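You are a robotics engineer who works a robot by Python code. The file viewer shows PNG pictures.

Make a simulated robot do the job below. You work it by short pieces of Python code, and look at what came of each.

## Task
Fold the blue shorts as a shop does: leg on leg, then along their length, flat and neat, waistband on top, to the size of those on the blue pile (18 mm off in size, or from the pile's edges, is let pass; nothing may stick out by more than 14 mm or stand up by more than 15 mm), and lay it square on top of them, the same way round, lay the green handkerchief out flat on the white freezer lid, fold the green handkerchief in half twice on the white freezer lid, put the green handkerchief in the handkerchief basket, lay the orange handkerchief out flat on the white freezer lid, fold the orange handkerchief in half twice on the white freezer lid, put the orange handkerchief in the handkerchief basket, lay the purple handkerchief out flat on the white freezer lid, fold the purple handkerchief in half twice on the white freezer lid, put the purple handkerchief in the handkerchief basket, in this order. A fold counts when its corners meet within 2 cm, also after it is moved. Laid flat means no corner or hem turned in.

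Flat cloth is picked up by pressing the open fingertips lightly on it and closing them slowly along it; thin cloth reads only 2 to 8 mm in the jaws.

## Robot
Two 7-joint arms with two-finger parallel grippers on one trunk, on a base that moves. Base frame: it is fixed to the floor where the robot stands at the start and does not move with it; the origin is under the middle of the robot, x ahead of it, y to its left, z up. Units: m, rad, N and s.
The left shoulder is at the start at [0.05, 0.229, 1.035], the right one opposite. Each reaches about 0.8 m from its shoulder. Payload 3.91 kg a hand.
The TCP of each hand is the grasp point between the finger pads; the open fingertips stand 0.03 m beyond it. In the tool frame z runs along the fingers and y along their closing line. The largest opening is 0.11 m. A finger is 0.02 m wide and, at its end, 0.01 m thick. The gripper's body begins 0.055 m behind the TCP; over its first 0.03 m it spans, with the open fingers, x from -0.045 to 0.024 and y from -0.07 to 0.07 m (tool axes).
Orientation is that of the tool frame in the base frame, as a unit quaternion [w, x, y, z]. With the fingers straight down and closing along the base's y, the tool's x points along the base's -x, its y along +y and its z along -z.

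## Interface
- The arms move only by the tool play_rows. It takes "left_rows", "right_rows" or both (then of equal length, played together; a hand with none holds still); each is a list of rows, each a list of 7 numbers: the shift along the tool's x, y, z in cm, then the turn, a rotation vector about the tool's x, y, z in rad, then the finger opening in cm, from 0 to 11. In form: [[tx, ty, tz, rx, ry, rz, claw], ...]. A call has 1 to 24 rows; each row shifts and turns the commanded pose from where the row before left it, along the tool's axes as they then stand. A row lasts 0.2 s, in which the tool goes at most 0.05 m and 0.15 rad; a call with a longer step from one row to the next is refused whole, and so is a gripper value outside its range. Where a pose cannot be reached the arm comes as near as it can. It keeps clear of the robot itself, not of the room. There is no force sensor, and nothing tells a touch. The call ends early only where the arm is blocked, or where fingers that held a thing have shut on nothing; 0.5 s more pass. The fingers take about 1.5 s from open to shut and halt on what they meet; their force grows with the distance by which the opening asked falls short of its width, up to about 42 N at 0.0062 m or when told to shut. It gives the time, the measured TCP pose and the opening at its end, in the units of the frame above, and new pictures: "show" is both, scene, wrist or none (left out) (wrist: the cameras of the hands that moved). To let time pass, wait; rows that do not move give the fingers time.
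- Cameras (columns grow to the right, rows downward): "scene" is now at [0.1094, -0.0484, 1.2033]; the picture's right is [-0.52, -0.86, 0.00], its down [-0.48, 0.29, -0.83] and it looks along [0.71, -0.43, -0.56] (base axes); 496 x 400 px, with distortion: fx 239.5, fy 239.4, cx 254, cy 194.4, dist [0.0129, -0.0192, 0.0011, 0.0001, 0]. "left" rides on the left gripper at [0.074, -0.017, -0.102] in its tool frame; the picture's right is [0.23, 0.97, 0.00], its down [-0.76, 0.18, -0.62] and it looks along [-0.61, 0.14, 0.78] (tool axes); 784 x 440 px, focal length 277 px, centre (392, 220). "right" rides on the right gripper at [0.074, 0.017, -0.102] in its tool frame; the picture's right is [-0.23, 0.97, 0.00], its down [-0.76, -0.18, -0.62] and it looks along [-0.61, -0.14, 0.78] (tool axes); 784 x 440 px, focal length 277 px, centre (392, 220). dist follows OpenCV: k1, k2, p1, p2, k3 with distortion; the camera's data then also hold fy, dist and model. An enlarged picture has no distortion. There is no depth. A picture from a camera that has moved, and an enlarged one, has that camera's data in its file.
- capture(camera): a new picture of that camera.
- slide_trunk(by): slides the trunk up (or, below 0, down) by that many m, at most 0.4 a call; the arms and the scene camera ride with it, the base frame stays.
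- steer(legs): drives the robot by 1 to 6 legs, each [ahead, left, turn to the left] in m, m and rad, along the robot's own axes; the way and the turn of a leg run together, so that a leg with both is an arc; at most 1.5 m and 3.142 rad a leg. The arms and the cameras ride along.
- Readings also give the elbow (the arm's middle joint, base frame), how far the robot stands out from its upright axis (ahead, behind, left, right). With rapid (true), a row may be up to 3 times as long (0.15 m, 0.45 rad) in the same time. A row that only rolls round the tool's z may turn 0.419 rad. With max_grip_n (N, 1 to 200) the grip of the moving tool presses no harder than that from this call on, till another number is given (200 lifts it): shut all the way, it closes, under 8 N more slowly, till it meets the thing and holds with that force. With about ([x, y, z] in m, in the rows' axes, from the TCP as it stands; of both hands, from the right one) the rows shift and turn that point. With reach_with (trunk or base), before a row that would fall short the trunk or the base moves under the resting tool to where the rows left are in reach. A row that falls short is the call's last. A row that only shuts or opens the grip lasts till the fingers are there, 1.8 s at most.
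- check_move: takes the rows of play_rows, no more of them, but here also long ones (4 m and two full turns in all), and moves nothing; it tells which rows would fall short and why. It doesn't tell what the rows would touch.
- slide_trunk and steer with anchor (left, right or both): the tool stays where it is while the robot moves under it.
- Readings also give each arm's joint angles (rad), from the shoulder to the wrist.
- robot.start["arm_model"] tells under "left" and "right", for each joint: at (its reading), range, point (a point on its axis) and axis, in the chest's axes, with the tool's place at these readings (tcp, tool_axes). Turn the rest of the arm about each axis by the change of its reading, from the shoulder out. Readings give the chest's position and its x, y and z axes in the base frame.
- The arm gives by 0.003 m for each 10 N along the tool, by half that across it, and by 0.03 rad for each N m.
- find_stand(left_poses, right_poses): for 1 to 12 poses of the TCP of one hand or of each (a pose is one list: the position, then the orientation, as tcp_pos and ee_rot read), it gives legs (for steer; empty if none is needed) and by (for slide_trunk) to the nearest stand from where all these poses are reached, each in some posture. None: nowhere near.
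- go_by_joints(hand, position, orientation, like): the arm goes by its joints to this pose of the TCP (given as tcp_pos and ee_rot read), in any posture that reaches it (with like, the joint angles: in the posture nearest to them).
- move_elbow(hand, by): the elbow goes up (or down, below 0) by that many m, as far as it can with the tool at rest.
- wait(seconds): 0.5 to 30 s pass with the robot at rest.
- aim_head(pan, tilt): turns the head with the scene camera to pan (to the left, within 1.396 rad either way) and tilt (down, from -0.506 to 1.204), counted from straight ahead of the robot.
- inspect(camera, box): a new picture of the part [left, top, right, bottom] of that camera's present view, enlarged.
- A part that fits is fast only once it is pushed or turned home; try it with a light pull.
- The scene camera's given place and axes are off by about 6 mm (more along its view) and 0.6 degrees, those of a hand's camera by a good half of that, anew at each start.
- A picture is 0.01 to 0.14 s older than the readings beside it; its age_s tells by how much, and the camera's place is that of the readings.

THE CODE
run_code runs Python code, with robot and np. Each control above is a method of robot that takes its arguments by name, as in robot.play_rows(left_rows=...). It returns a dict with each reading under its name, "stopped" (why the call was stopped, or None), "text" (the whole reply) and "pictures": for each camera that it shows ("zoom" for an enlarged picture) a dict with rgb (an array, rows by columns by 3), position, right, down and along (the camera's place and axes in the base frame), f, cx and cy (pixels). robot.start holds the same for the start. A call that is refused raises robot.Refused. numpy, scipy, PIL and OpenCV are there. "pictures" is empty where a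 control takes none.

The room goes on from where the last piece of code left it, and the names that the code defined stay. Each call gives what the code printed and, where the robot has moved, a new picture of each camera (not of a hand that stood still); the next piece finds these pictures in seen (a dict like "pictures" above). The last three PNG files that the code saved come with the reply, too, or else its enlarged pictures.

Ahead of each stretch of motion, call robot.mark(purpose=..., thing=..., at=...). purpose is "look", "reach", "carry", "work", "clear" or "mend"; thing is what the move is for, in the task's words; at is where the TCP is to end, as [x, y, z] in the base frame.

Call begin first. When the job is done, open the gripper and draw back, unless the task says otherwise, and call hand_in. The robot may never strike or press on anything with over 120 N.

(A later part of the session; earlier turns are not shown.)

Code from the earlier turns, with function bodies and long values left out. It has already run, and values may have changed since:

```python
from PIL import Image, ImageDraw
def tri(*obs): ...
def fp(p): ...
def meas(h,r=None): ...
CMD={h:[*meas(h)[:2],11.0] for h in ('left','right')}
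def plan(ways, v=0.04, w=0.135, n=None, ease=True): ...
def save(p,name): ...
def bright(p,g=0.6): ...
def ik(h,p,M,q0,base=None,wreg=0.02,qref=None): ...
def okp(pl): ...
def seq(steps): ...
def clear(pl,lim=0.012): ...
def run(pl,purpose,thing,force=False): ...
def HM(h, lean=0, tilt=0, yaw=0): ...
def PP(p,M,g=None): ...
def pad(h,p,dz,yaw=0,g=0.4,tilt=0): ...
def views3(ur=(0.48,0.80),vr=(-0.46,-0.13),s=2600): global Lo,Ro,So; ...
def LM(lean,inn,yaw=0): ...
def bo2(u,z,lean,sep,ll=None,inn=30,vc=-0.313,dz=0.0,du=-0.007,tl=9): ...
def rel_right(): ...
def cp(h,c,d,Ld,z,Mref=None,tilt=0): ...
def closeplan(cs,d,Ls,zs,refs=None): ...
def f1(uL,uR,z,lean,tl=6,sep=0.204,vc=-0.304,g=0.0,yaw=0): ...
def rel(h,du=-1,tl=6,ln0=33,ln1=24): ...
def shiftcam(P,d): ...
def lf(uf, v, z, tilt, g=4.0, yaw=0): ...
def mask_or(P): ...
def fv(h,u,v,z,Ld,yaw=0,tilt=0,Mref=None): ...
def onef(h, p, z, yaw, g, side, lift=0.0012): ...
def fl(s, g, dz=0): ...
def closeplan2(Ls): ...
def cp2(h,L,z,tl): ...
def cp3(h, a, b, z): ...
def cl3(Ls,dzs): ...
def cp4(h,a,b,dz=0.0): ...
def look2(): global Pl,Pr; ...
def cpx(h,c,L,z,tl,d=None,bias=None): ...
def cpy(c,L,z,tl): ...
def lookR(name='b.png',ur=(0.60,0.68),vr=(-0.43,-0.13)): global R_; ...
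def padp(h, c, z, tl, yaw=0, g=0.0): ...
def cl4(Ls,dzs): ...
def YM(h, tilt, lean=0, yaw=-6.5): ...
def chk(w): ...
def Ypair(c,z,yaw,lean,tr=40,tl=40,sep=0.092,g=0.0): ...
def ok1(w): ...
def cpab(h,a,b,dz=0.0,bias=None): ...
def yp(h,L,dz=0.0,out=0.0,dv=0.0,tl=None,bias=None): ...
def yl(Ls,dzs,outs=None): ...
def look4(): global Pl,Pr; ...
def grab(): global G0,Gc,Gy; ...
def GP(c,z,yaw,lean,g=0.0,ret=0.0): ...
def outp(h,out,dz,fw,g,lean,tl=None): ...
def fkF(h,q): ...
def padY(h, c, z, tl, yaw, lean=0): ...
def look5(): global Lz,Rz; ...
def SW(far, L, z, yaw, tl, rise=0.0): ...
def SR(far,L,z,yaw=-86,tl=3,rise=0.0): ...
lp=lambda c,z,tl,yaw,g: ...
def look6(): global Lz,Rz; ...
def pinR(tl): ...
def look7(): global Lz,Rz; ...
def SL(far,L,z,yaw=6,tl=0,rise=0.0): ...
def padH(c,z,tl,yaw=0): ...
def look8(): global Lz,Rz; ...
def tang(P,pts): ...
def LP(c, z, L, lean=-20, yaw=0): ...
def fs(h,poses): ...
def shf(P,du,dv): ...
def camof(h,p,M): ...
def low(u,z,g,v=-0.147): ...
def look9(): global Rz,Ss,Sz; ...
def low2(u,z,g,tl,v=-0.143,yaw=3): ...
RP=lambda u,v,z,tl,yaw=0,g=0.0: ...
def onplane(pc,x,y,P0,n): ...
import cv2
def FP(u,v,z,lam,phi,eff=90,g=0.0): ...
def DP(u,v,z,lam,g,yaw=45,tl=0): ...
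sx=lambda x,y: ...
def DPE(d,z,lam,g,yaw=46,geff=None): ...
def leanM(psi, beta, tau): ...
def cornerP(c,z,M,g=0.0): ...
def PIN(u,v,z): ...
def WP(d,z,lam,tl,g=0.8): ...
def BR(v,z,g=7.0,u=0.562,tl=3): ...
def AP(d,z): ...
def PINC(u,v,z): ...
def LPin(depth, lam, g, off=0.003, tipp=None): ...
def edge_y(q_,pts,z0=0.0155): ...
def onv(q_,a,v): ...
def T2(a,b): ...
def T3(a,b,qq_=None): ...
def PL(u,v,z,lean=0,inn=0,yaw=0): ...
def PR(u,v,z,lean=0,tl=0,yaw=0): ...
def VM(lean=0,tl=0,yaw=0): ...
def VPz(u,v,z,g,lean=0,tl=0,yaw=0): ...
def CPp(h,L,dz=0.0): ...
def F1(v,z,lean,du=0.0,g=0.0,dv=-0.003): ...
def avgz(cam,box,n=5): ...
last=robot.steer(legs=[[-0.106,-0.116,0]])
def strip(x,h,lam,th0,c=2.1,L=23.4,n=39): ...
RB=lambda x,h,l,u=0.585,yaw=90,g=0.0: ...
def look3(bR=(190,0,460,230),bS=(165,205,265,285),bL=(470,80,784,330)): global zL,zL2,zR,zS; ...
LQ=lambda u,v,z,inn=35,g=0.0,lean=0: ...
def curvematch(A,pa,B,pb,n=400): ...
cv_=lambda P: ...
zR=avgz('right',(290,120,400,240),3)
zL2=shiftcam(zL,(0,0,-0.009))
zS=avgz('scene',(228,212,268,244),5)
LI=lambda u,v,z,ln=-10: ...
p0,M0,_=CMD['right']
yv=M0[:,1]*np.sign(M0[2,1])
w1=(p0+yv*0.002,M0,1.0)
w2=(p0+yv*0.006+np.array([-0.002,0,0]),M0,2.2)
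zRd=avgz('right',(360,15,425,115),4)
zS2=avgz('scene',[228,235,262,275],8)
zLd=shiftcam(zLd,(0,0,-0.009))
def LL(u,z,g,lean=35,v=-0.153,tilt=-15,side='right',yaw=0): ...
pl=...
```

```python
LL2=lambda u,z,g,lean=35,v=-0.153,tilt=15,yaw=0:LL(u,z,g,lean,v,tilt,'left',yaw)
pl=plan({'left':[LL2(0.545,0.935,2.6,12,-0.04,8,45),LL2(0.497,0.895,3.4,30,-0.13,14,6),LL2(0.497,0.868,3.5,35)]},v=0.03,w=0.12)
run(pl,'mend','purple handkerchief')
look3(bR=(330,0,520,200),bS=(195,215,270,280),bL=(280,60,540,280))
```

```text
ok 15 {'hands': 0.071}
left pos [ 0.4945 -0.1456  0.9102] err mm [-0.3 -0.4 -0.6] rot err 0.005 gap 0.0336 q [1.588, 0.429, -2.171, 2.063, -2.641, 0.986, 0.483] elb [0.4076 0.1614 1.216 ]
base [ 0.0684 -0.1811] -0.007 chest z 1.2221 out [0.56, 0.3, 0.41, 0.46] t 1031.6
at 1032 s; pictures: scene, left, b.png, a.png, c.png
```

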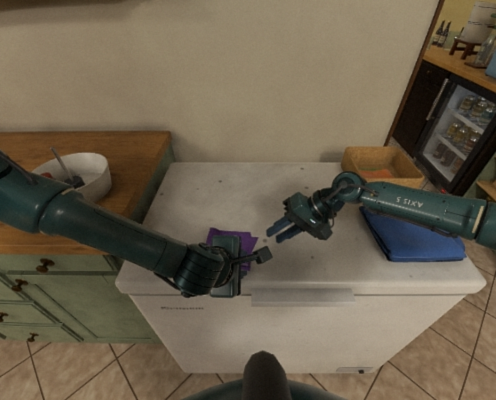

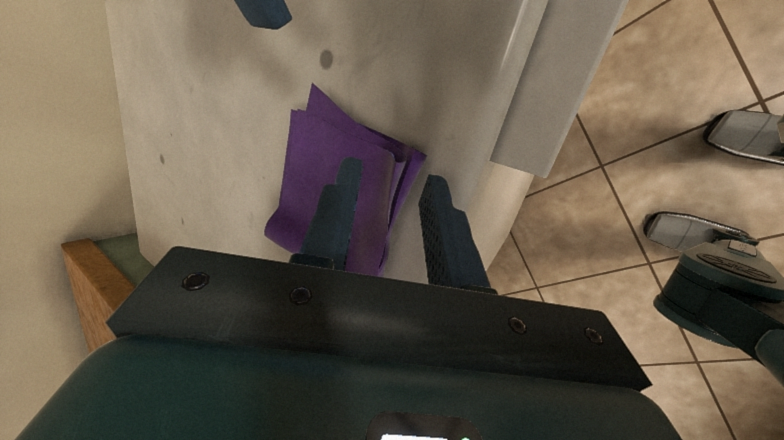

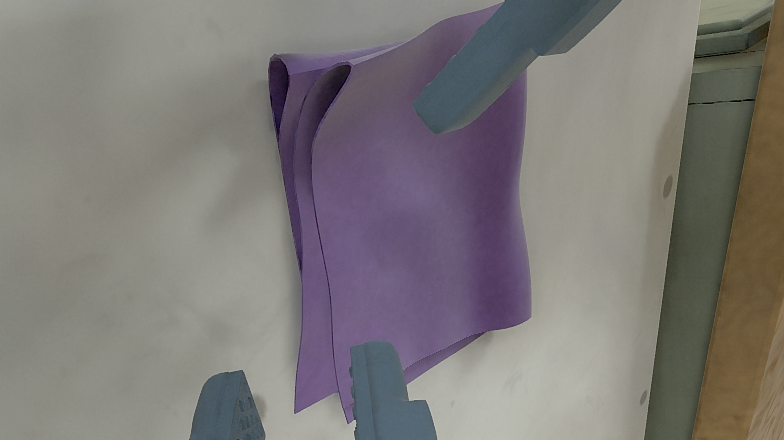

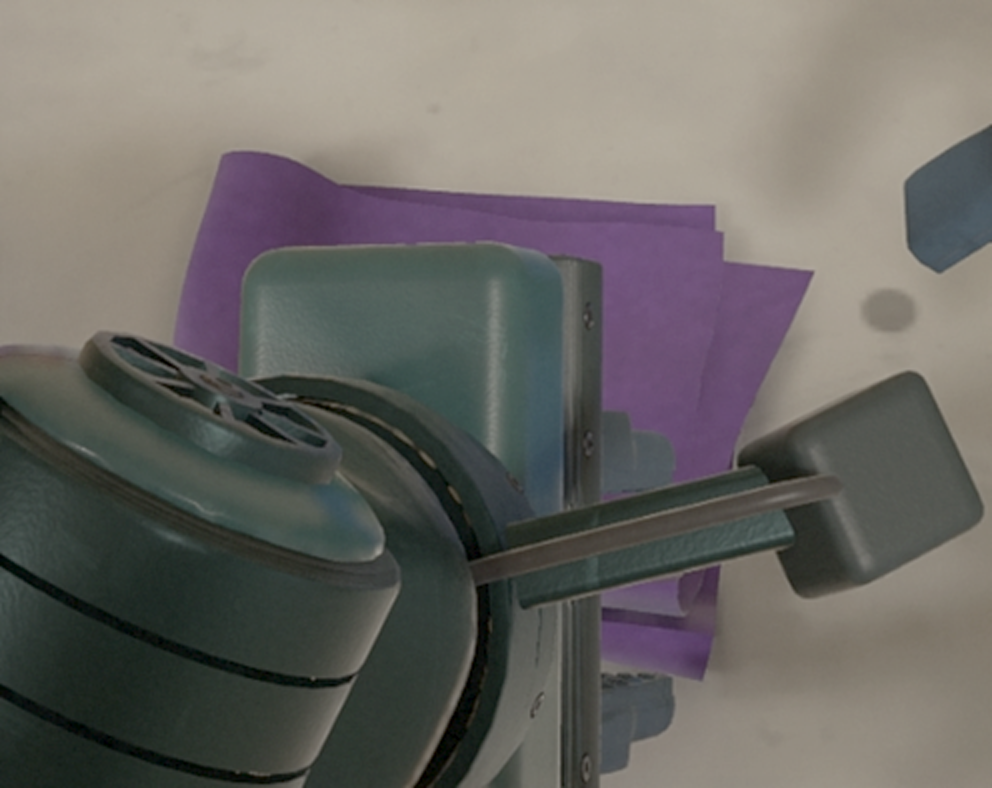

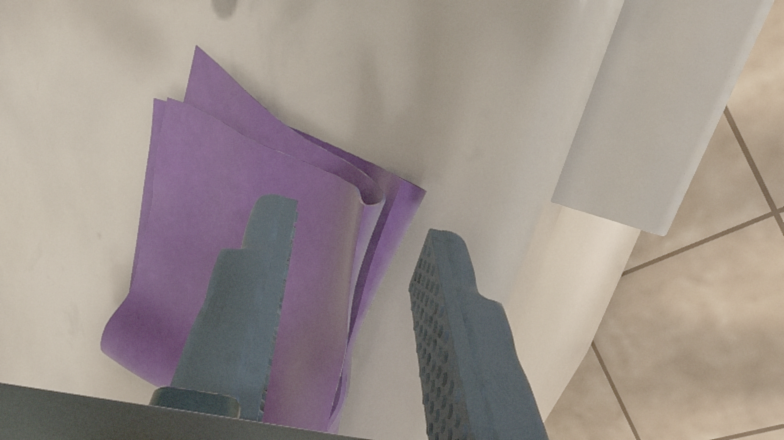

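```python
print('apex',tri((zL2,360,200),(zR,351,66)),'outer',tri((zL2,383,200),(zR,325,72)),'bottom top',tri((zL2,407,180),(zR,289,72)))
p,M,g=meas('left');y=M[:,1]*np.sign(M[0,1]);print('near pad tip',p+0.03*M[:,2]-y*g/2-np.array([0,0,0.009]),M[:,0],M[:,2])
```

```text
apex (array([ 0.5136, -0.1647,  0.8736]), [0.0006, 0.0006]) outer (array([ 0.5133, -0.164 ,  0.8621]), [0.0002, 0.0002]) bottom top (array([ 0.5111, -0.1703,  0.8546]), [0.0003, 0.0003])
near pad tip [ 0.4973 -0.1535  0.8679] [-0.1522 -0.9646  0.2154] [ 0.5526 -0.2637 -0.7906]
at 1032 s; pictures: none, as the robot has not moved
```

```python
pl=seq([({'left':[LL2(0.508,0.865,3.2,35,-0.152),LL2(0.515,0.8635,2.6,35,-0.152)]},dict(v=0.007)),({'left':[LL2(0.5155,0.8635,1.3,35,-0.152),LL2(0.516,0.8635,0.3,35,-0.152)]},dict(n=4))])
w=pl['left'][-1];pl['left'].append((w[0],w[1],0.0))
run(pl,'mend','purple handkerchief')
look3(bR=(330,0,520,200),bS=(195,215,270,280),bL=(280,60,540,280))
```

```text
ok 8 {'hands': 0.067}
left pos [ 0.4999 -0.1438  0.8967] err mm [-0.7  0.4 -0.4] rot err 0.002 gap 0.0017 q [1.552, 0.428, -2.175, 2.023, -2.667, 0.965, 0.475] elb [0.4078 0.1613 1.205 ]
base [ 0.0684 -0.1811] -0.007 chest z 1.2221 out [0.56, 0.3, 0.41, 0.46] t 1033.6
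at 1034 s; pictures: scene, left, b.png, a.png, c.png
```

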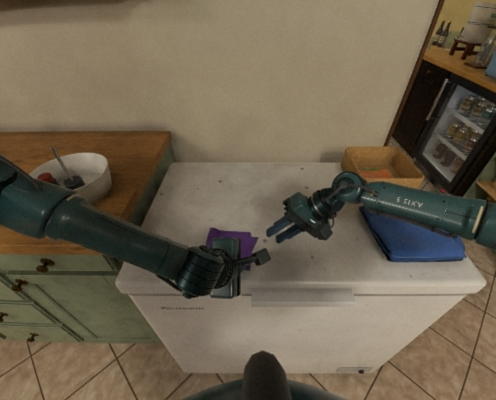

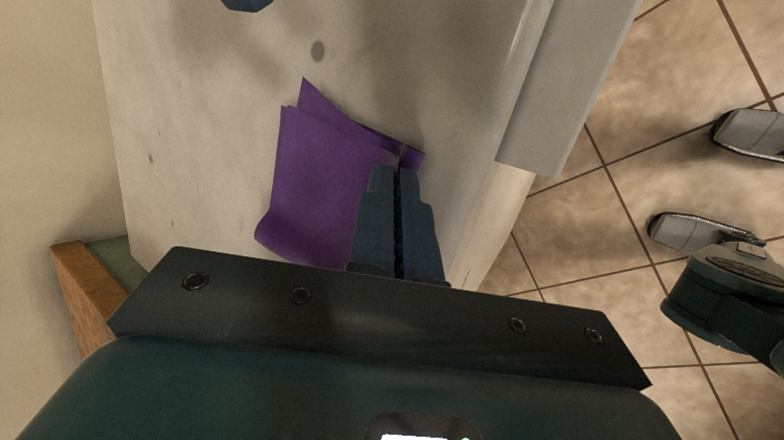

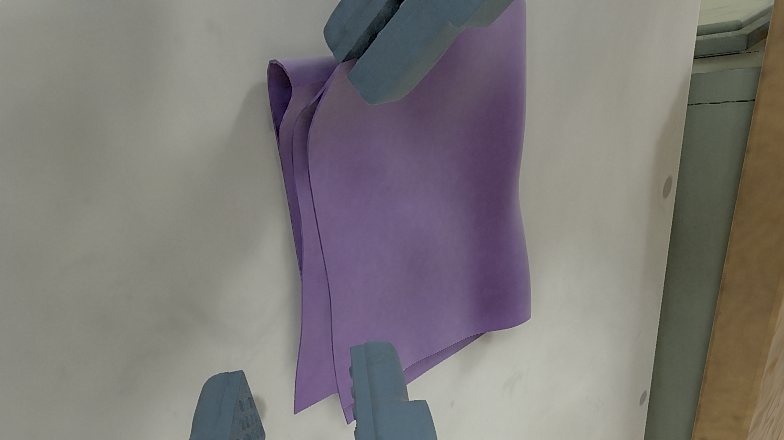

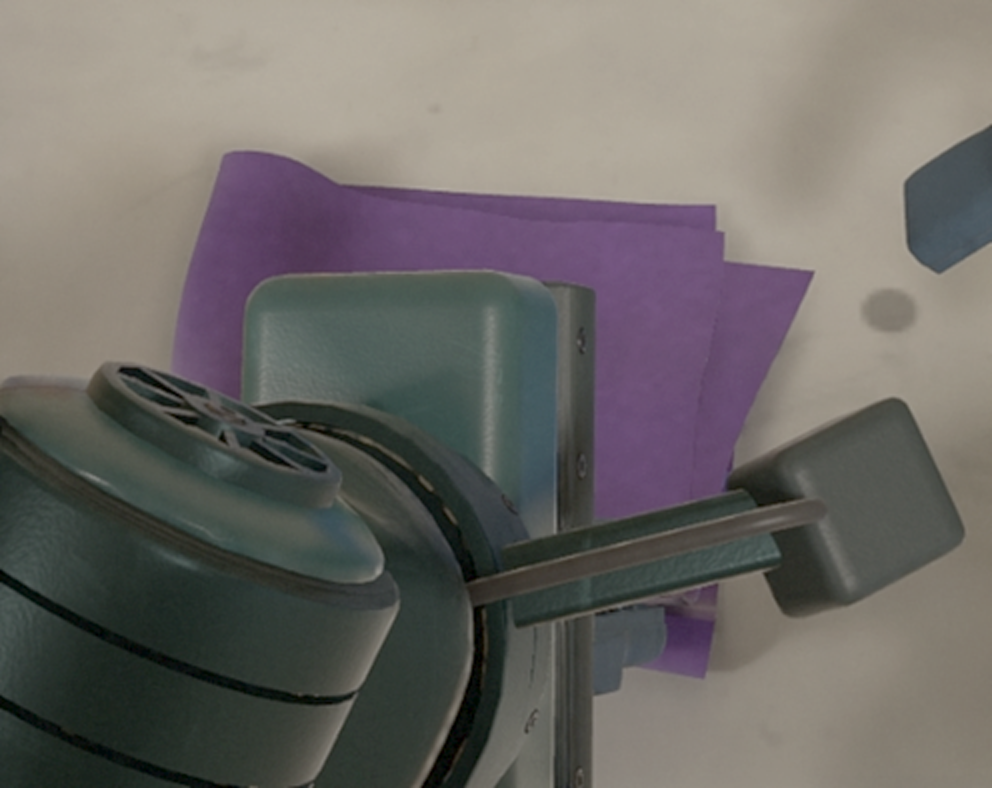

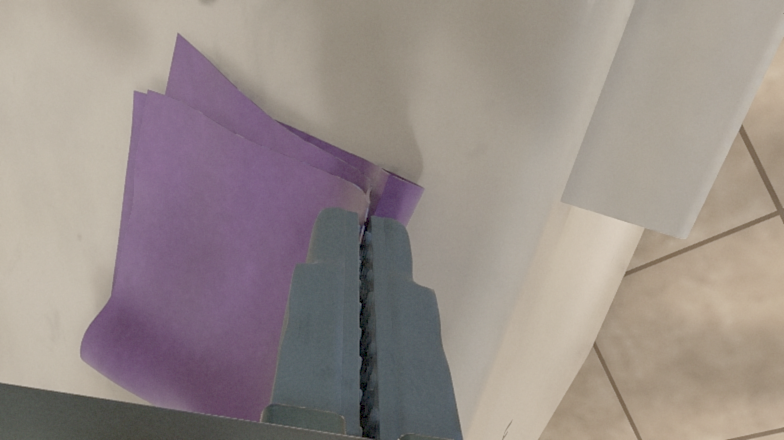

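```python
pl=plan({'left':[LL2(0.519,0.884,0,40,-0.148,21),LL2(0.525,0.908,0,45,-0.137,28)],'right':[RP(0.569,-0.215,0.888,45,91,2.4),RP(0.568,-0.203,0.879,46,92,2.4)]},v=0.012,w=0.08)
run(pl,'mend','purple handkerchief')
look3(bR=(310,0,540,230),bS=(195,215,270,280),bL=(230,30,520,280))
```

```text
ok 4 {'hands': 0.072}
left pos [ 0.506  -0.1224  0.9356] err mm [-0.3  0.5 -0.1] rot err 0.005 gap 0.0017 q [0.867, 0.785, -1.405, 2.142, -2.845, 0.897, -0.201] elb [0.2991 0.2537 1.0739]
right pos [ 0.5687 -0.2239  0.8994] err mm [-0.   0.7 -0.4] rot err 0.001 gap 0.0244 q [1.157, 0.567, -1.539, 1.365, -1.131, 0.836, -2.73] elb [ 0.3642 -0.5603  1.1129]
base [ 0.0684 -0.1811] -0.007 chest z 1.2218 out [0.56, 0.3, 0.5, 0.44] t 1034.9
at 1035 s; pictures: scene, right, left, b.png, a.png, c.png
```

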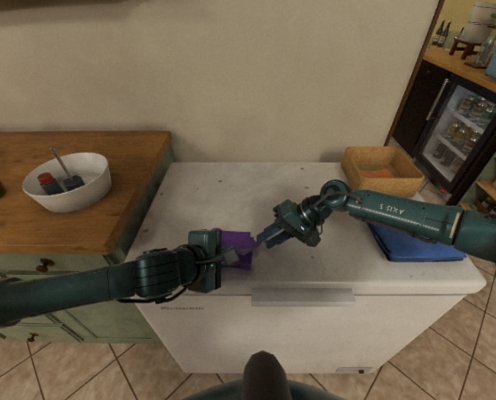

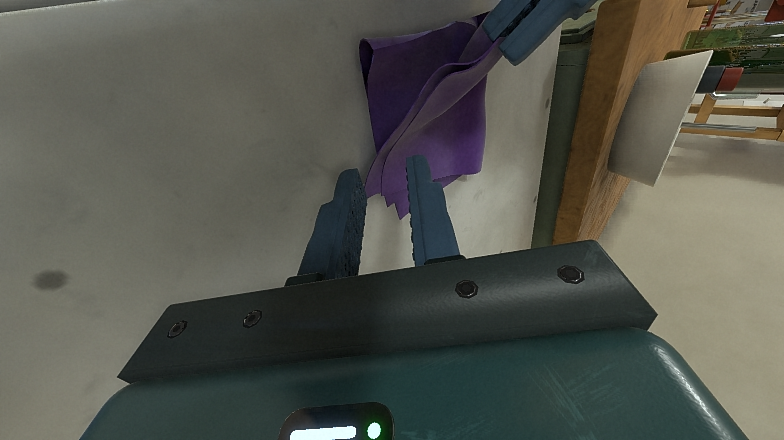

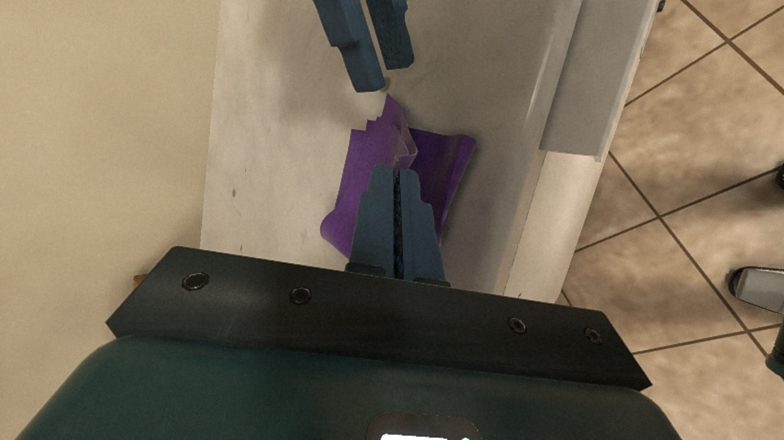

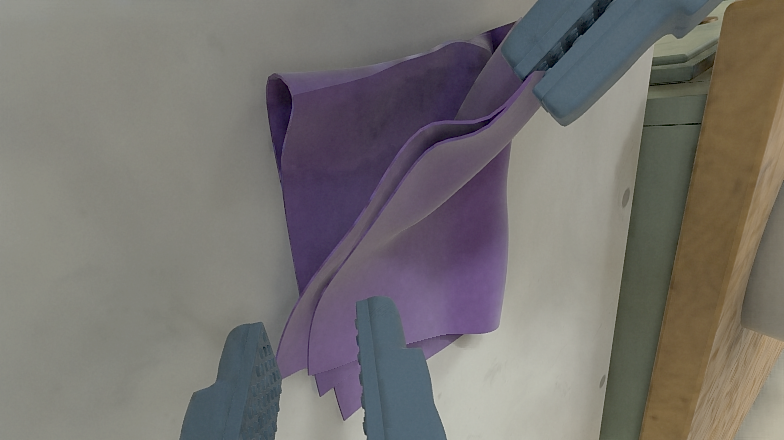

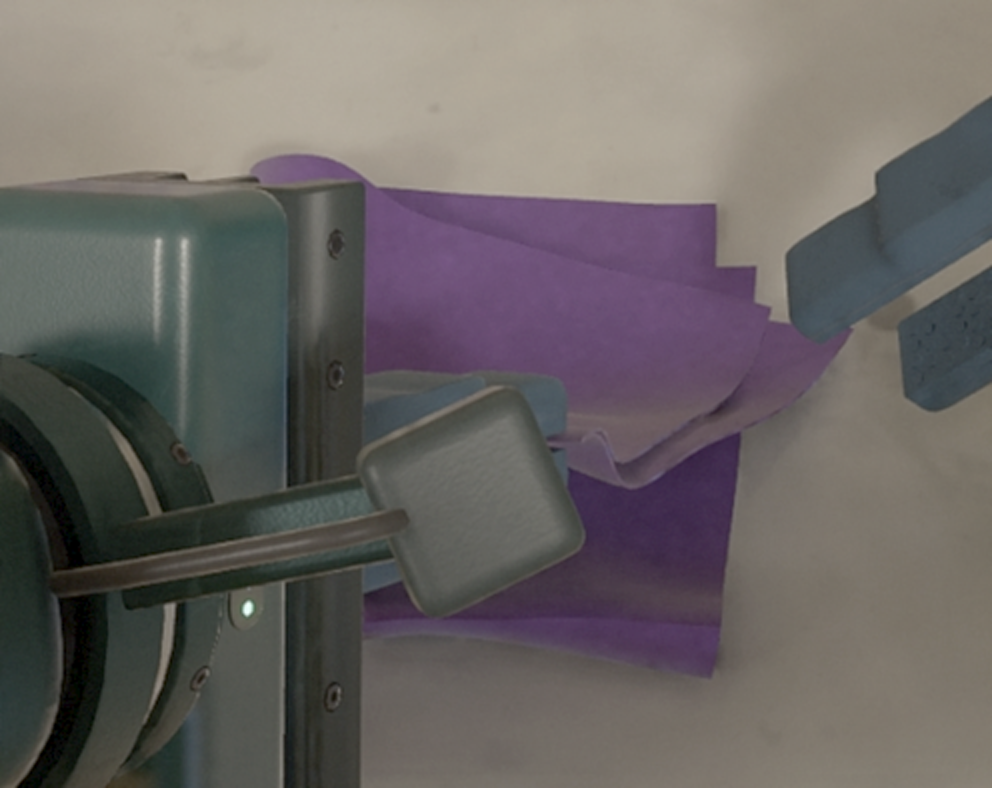

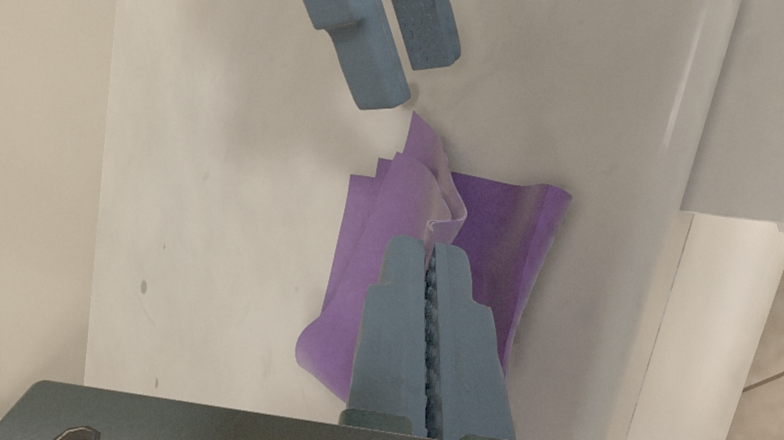

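```python
zRd=avgz('right',(350,40,500,225),3);Image.fromarray(cv2.resize(bright(zRd,0.45)['rgb'],None,fx=2,fy=2,interpolation=cv2.INTER_CUBIC)[:,350:1250]).save('b.png')
zS2=avgz('scene',[232,226,262,260],8);Image.fromarray(cv2.resize(bright(zS2,0.5)['rgb'],None,fx=2,fy=2,interpolation=cv2.INTER_CUBIC)).save('a.png')
zLd=avgz('left',(345,88,435,175),4);Image.fromarray(cv2.resize(bright(zLd,0.45)['rgb'],None,fx=2,fy=2,interpolation=cv2.INTER_CUBIC)[:,300:1300]).save('c.png');zLd=shiftcam(zLd,(0,0,-0.009))
for n,a,b,c in [('c1',(344,421),(715,205),(350,175)),('c2',(319,397),(755,267),(379,158)),('c4',(308,374),(770,307),(397,152)),('c3',(281,378),(852,330),(414,111))]:
    print(n,tri((zR,*a),(zS,b[0]/2,b[1]/2)),tri((zR,*a),(zL2,*c)))
```

```text
c1 (array([ 0.6298, -0.1733,  0.8467]), [0.0003, 0.0003]) (array([ 0.6316, -0.172 ,  0.8452]), [0.0, 0.0])
c2 (array([ 0.6114, -0.1826,  0.8466]), [0.0003, 0.0003]) (array([ 0.6128, -0.1815,  0.8453]), [0.0001, 0.0001])
c4 (array([ 0.5984, -0.1859,  0.8483]), [0.0001, 0.0001]) (array([ 0.5999, -0.1845,  0.8466]), [0.0001, 0.0001])
c3 (array([ 0.5857, -0.2038,  0.8575]), [0.0009, 0.0009]) (array([ 0.5889, -0.2011,  0.8533]), [0.0007, 0.0007])
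at 1035 s; pictures: b.png, a.png, c.png
```

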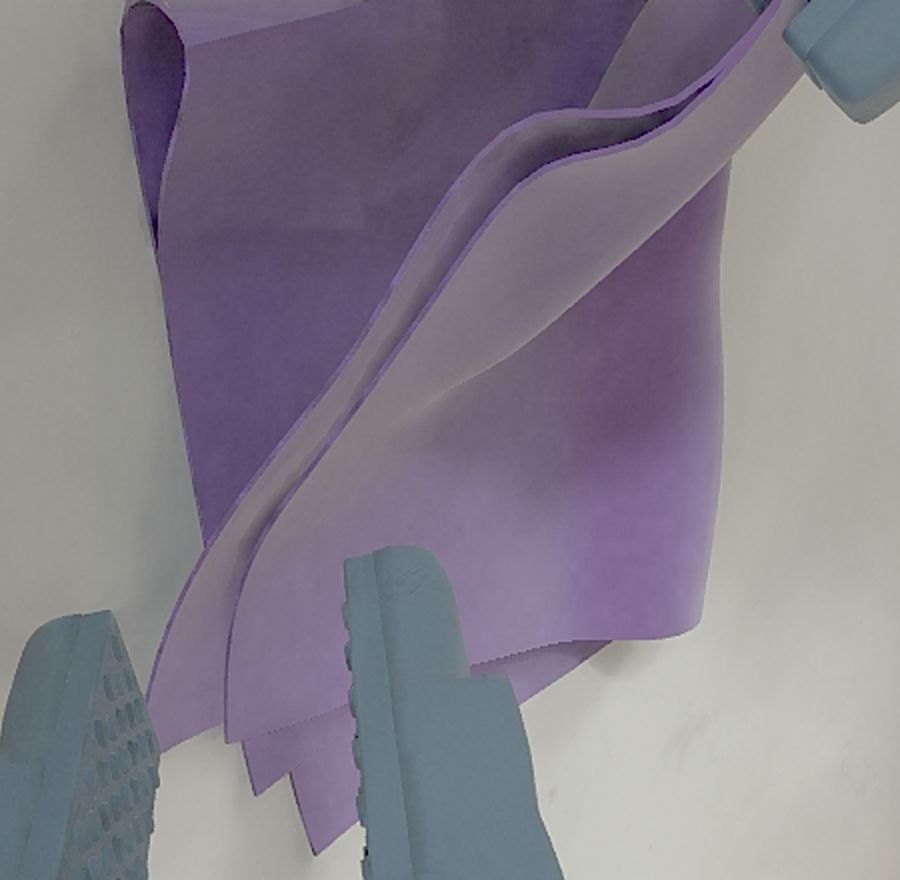

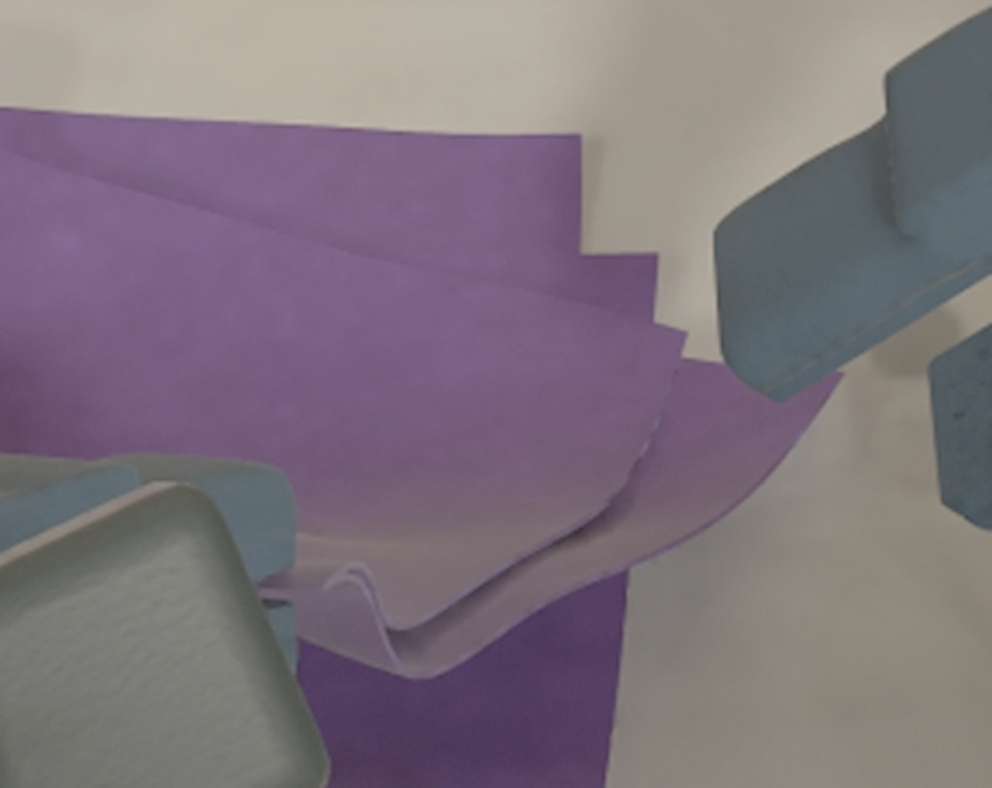

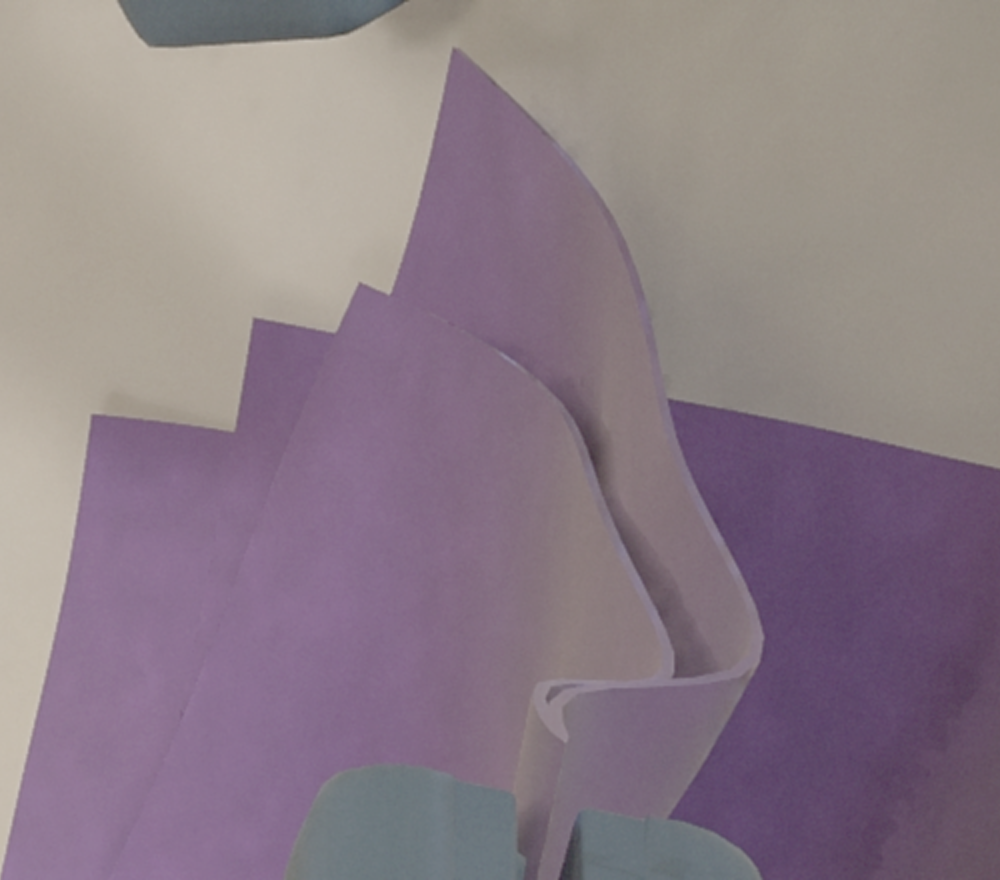

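```python
def RT(u,v,z,lean=28,yaw=90,g=2.4,tilt=0):
    M=HM('right',lean,tilt,yaw);y=M[:,1]*np.sign(M[2,1]);return PP(np.array([u,v,z])+y*(g/200+0.009),M,g)
pl=plan({'right':[RT(0.588,-0.206,0.873,38,91),RT(0.612,-0.185,0.863,29),RT(0.6115,-0.179,0.853,28)]},v=0.014,w=0.1)
run(pl,'mend','purple handkerchief')
zR=avgz('right',(300,110,440,230),3);save(bright(zR,0.5),'b.png')
zS=avgz('scene',[232,220,268,252],6);Image.fromarray(cv2.resize(bright(zS,0.5)['rgb'],None,fx=2,fy=2,interpolation=cv2.INTER_CUBIC)).save('a.png')
zL=avgz('left',(325,78,425,165),3);save(bright(zL,0.45),'c.png');zL2=shiftcam(zL,(0,0,-0.009))
```

```text
ok 6 {'hands': 0.057}
right pos [ 0.611  -0.1731  0.8892] err mm [-0.5  1.4 -0.1] rot err 0.004 gap 0.0244 q [1.318, 0.25, -1.7, 1.086, -1.316, 0.944, -2.452] elb [ 0.4102 -0.4679  1.1429]
base [ 0.0684 -0.1811] -0.007 chest z 1.2217 out [0.6, 0.3, 0.5, 0.35] t 1036.8
at 1037 s; pictures: scene, right, b.png, a.png, c.png
```

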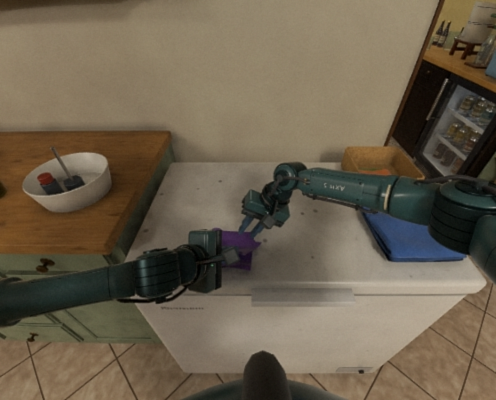

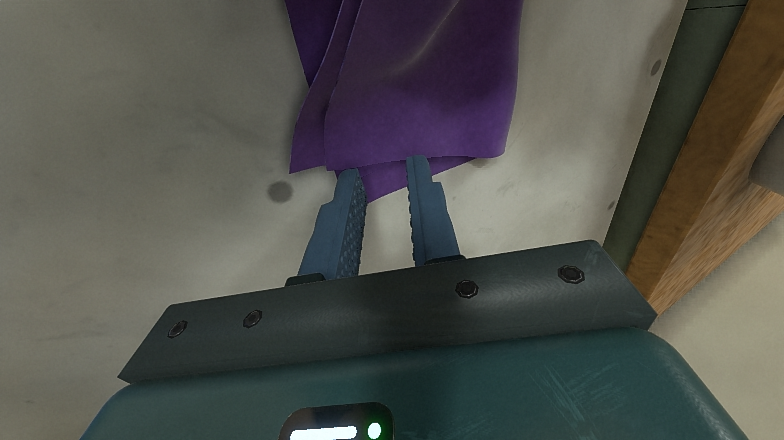

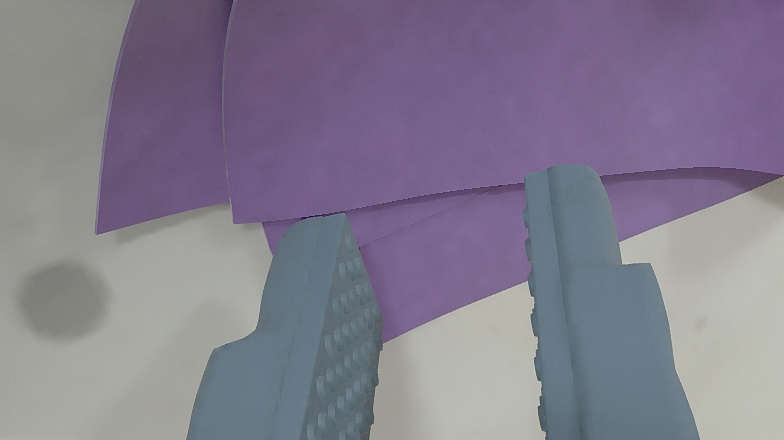

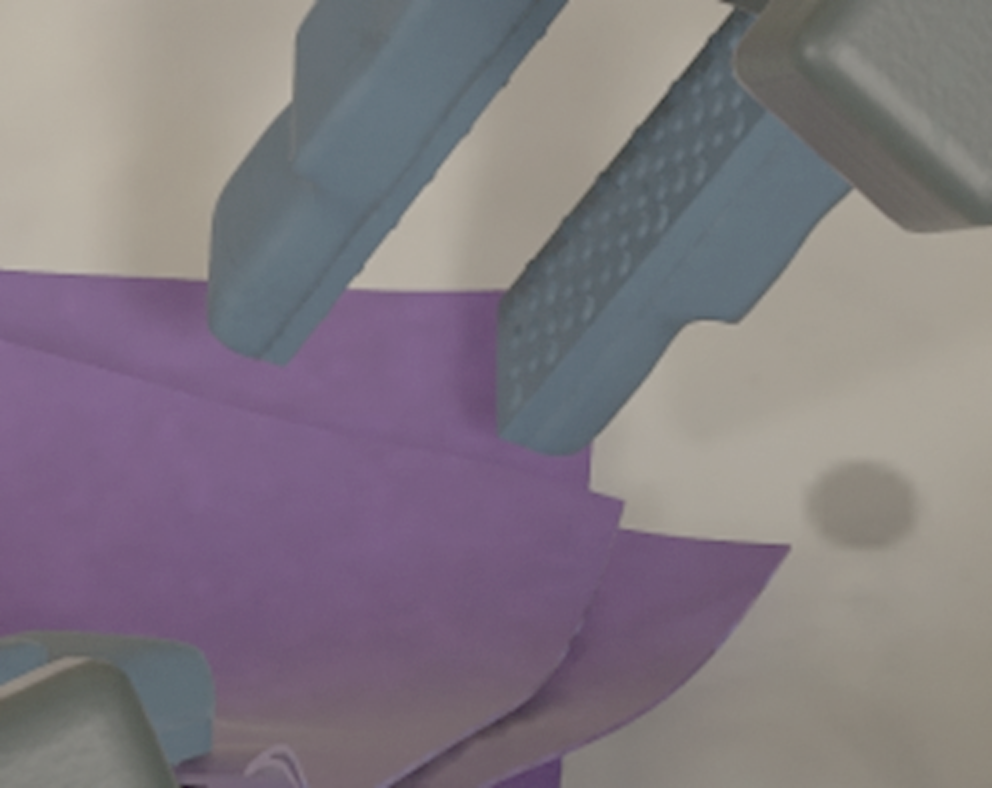

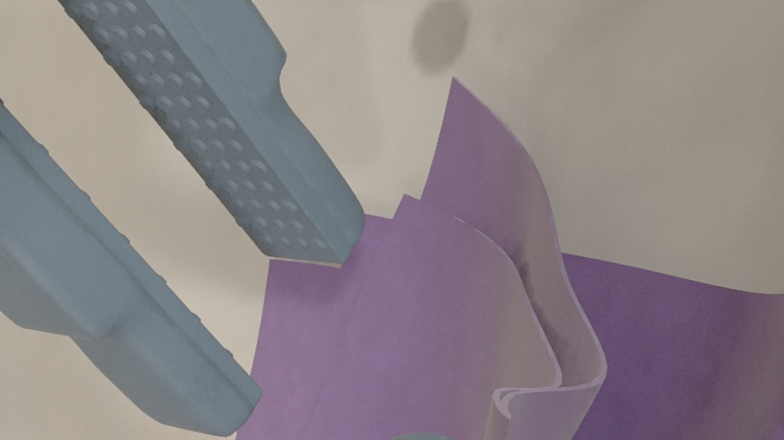

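```python
pl=seq([({'right':[RT(0.6115,-0.1792,0.8485),RT(0.6115,-0.1792,0.8452)]},dict(n=3)),({'right':[RT(0.6195,-0.1792,0.8452)]},dict(n=3))])
run(pl,'mend','purple handkerchief')
def look4():
    global zR,zS,zL,zL2
    zR=avgz('right',(270,60,470,230),2);save(bright(zR,0.5),'b.png')
    zS=avgz('scene',[232,220,268,252],6);Image.fromarray(cv2.resize(bright(zS,0.5)['rgb'],None,fx=2,fy=2,interpolation=cv2.INTER_CUBIC)).save('a.png')
    zL=avgz('left',(325,78,425,165),3);save(bright(zL,0.45),'c.png');zL2=shiftcam(zL,(0,0,-0.009))
look4()
```

```text
ok 6 {'hands': 0.053}
right pos [ 0.6188 -0.1734  0.8816] err mm [-0.7  1.4  0.1] rot err 0.006 gap 0.0244 q [1.299, 0.222, -1.688, 1.014, -1.302, 0.955, -2.503] elb [ 0.4105 -0.4591  1.1369]
base [ 0.0684 -0.1811] -0.007 chest z 1.2217 out [0.6, 0.3, 0.5, 0.34] t 1038.4
at 1038 s; pictures: scene, right, b.png, a.png, c.png
```

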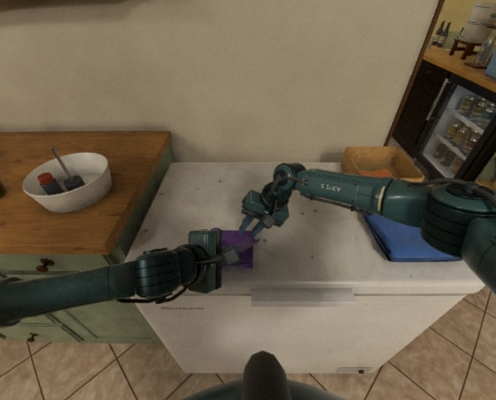

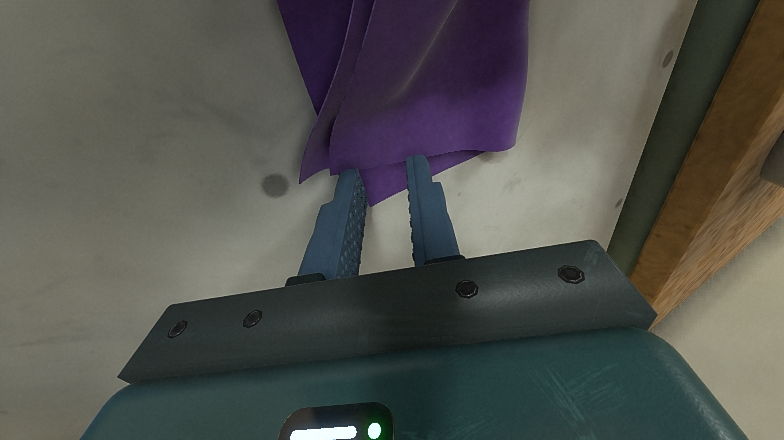

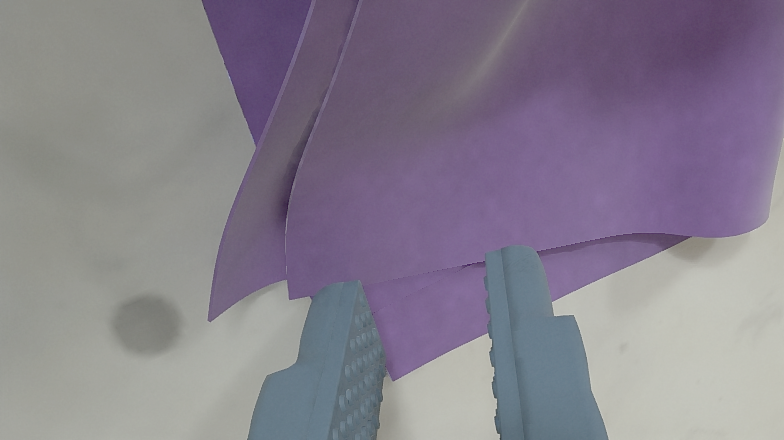

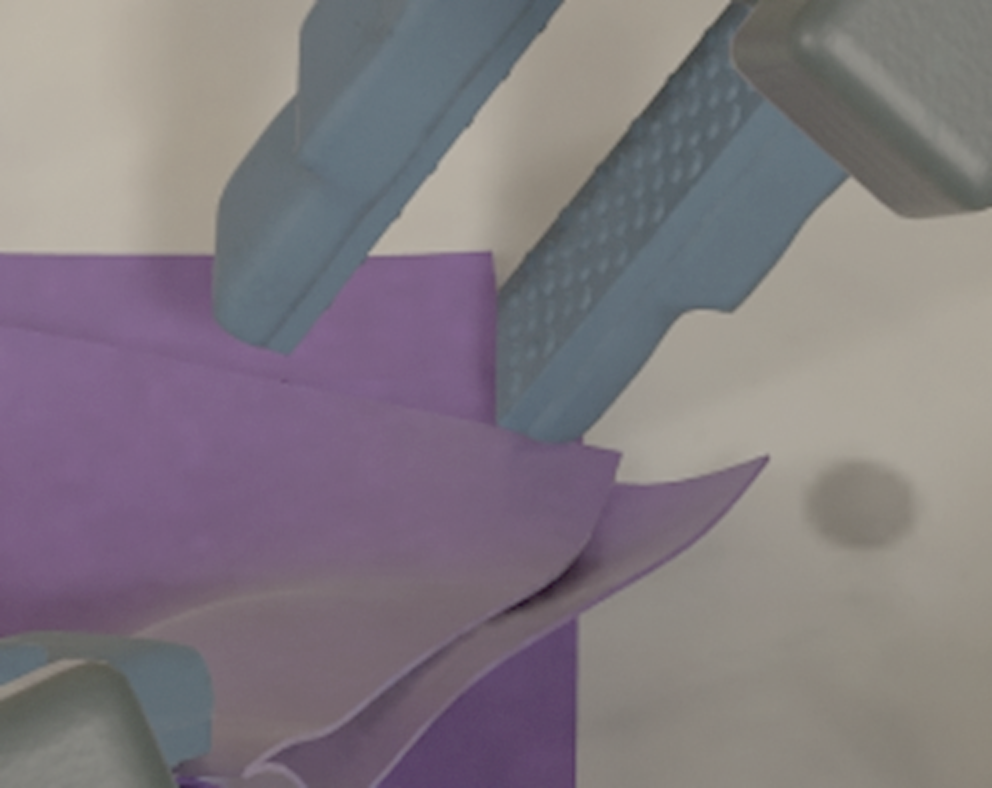

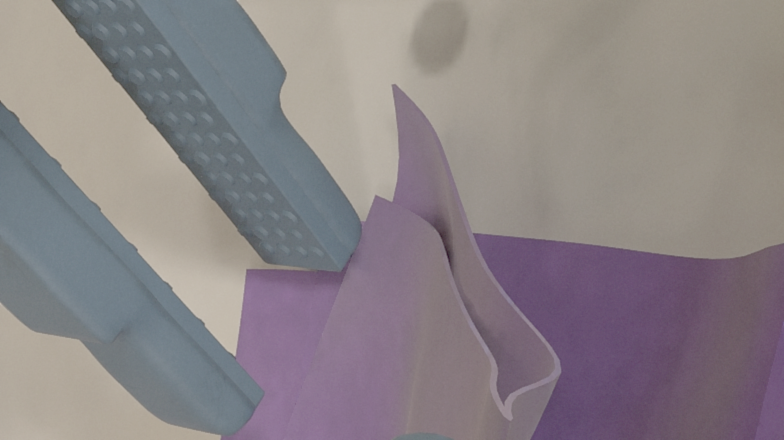

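```python
import linecache
print(RT.__code__.co_filename, low2.__code__.co_filename, strip.__code__.co_filename)
fn=RT.__code__.co_filename
ks=[k for k in linecache.cache if k[:4]==fn[:4]];print(len(ks),ks[:3],ks[-3:])
```

```text
code685 code500 code611
688 ['code0', 'code1', 'code2'] ['code685', 'code686', 'code687']
at 1038 s; pictures: none, as the robot has not moved
```

```python
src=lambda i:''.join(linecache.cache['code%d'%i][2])
import re
ids=[i for i in range(688) if 'purple handkerchief' in src(i)];print(ids)
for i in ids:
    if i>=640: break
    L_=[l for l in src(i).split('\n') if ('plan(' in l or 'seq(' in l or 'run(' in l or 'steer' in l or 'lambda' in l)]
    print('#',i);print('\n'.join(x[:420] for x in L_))
```

```text
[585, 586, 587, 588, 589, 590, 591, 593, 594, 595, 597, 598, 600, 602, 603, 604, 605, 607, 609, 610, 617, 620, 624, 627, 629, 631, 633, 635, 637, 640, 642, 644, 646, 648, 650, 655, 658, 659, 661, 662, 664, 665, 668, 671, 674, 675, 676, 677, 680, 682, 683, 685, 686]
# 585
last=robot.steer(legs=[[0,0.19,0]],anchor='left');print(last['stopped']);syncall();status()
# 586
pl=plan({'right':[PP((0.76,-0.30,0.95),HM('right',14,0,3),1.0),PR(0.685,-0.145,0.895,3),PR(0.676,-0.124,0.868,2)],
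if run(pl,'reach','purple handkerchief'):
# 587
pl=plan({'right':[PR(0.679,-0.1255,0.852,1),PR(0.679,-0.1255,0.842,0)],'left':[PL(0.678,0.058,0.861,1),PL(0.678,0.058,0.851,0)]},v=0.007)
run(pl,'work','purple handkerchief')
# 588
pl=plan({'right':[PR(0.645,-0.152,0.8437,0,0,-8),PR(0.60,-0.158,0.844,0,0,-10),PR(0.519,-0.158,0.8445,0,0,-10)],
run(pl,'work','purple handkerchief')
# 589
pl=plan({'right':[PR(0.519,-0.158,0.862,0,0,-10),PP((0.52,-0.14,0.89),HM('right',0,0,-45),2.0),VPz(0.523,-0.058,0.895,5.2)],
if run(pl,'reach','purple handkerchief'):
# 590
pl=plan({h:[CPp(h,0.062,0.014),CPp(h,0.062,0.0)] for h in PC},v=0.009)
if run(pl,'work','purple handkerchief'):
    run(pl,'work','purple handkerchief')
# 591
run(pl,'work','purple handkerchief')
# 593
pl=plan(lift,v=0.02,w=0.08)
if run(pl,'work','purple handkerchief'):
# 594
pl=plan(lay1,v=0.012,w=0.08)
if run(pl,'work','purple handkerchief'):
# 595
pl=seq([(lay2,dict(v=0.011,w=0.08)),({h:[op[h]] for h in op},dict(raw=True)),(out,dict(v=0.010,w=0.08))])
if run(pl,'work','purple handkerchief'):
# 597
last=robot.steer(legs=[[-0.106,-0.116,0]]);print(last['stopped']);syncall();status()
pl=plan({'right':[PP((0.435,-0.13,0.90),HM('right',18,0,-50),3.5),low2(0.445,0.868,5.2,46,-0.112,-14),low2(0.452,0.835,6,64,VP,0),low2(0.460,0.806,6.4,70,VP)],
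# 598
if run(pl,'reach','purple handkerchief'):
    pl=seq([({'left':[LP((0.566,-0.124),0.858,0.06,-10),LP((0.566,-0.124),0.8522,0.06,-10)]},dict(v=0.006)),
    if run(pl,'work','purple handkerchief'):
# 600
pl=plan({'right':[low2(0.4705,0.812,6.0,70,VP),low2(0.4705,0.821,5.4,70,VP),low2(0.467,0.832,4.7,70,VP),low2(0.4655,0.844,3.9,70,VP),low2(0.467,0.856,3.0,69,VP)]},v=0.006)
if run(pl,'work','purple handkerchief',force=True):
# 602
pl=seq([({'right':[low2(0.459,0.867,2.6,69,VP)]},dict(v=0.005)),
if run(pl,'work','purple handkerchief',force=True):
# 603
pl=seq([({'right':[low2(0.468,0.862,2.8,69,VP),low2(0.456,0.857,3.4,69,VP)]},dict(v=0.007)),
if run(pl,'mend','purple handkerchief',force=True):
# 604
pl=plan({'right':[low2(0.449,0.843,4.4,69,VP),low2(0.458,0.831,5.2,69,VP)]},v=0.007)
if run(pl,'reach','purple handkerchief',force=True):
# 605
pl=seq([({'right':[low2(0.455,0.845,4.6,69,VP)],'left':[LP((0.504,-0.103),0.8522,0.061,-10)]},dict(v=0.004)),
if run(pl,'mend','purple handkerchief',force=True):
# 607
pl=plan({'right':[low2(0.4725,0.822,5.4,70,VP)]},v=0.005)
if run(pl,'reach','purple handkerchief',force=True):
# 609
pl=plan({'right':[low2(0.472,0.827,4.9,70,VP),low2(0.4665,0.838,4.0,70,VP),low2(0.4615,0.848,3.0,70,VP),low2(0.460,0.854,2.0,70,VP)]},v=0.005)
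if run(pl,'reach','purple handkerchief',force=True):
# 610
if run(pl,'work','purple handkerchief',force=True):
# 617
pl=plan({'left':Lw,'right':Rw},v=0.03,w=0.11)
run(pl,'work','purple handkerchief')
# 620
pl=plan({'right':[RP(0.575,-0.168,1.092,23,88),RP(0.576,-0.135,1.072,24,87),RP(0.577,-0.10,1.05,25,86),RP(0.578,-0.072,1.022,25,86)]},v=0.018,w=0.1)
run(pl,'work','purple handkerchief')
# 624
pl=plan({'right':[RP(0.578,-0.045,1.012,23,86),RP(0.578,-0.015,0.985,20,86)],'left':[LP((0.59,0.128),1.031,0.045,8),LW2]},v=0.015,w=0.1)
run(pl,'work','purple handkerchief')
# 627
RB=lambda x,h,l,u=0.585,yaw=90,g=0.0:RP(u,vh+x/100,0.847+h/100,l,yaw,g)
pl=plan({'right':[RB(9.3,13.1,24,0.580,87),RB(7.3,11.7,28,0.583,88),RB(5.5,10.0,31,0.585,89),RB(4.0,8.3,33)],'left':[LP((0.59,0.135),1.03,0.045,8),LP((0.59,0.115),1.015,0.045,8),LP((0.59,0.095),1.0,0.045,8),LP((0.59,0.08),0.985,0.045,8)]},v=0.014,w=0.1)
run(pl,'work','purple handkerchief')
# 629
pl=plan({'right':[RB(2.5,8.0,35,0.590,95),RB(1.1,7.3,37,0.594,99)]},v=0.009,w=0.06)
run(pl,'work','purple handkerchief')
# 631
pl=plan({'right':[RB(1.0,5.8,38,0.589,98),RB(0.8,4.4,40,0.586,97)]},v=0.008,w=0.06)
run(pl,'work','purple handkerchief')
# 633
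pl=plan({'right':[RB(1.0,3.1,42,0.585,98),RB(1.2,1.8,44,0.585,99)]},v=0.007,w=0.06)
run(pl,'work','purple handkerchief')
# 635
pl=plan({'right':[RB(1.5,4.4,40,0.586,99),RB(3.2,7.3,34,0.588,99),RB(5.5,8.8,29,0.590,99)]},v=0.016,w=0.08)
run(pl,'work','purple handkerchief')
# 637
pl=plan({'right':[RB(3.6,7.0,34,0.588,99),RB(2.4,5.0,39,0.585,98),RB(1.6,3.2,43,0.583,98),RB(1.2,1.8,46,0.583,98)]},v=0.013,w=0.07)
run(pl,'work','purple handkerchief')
at 1038 s; pictures: none, as the robot has not moved
```

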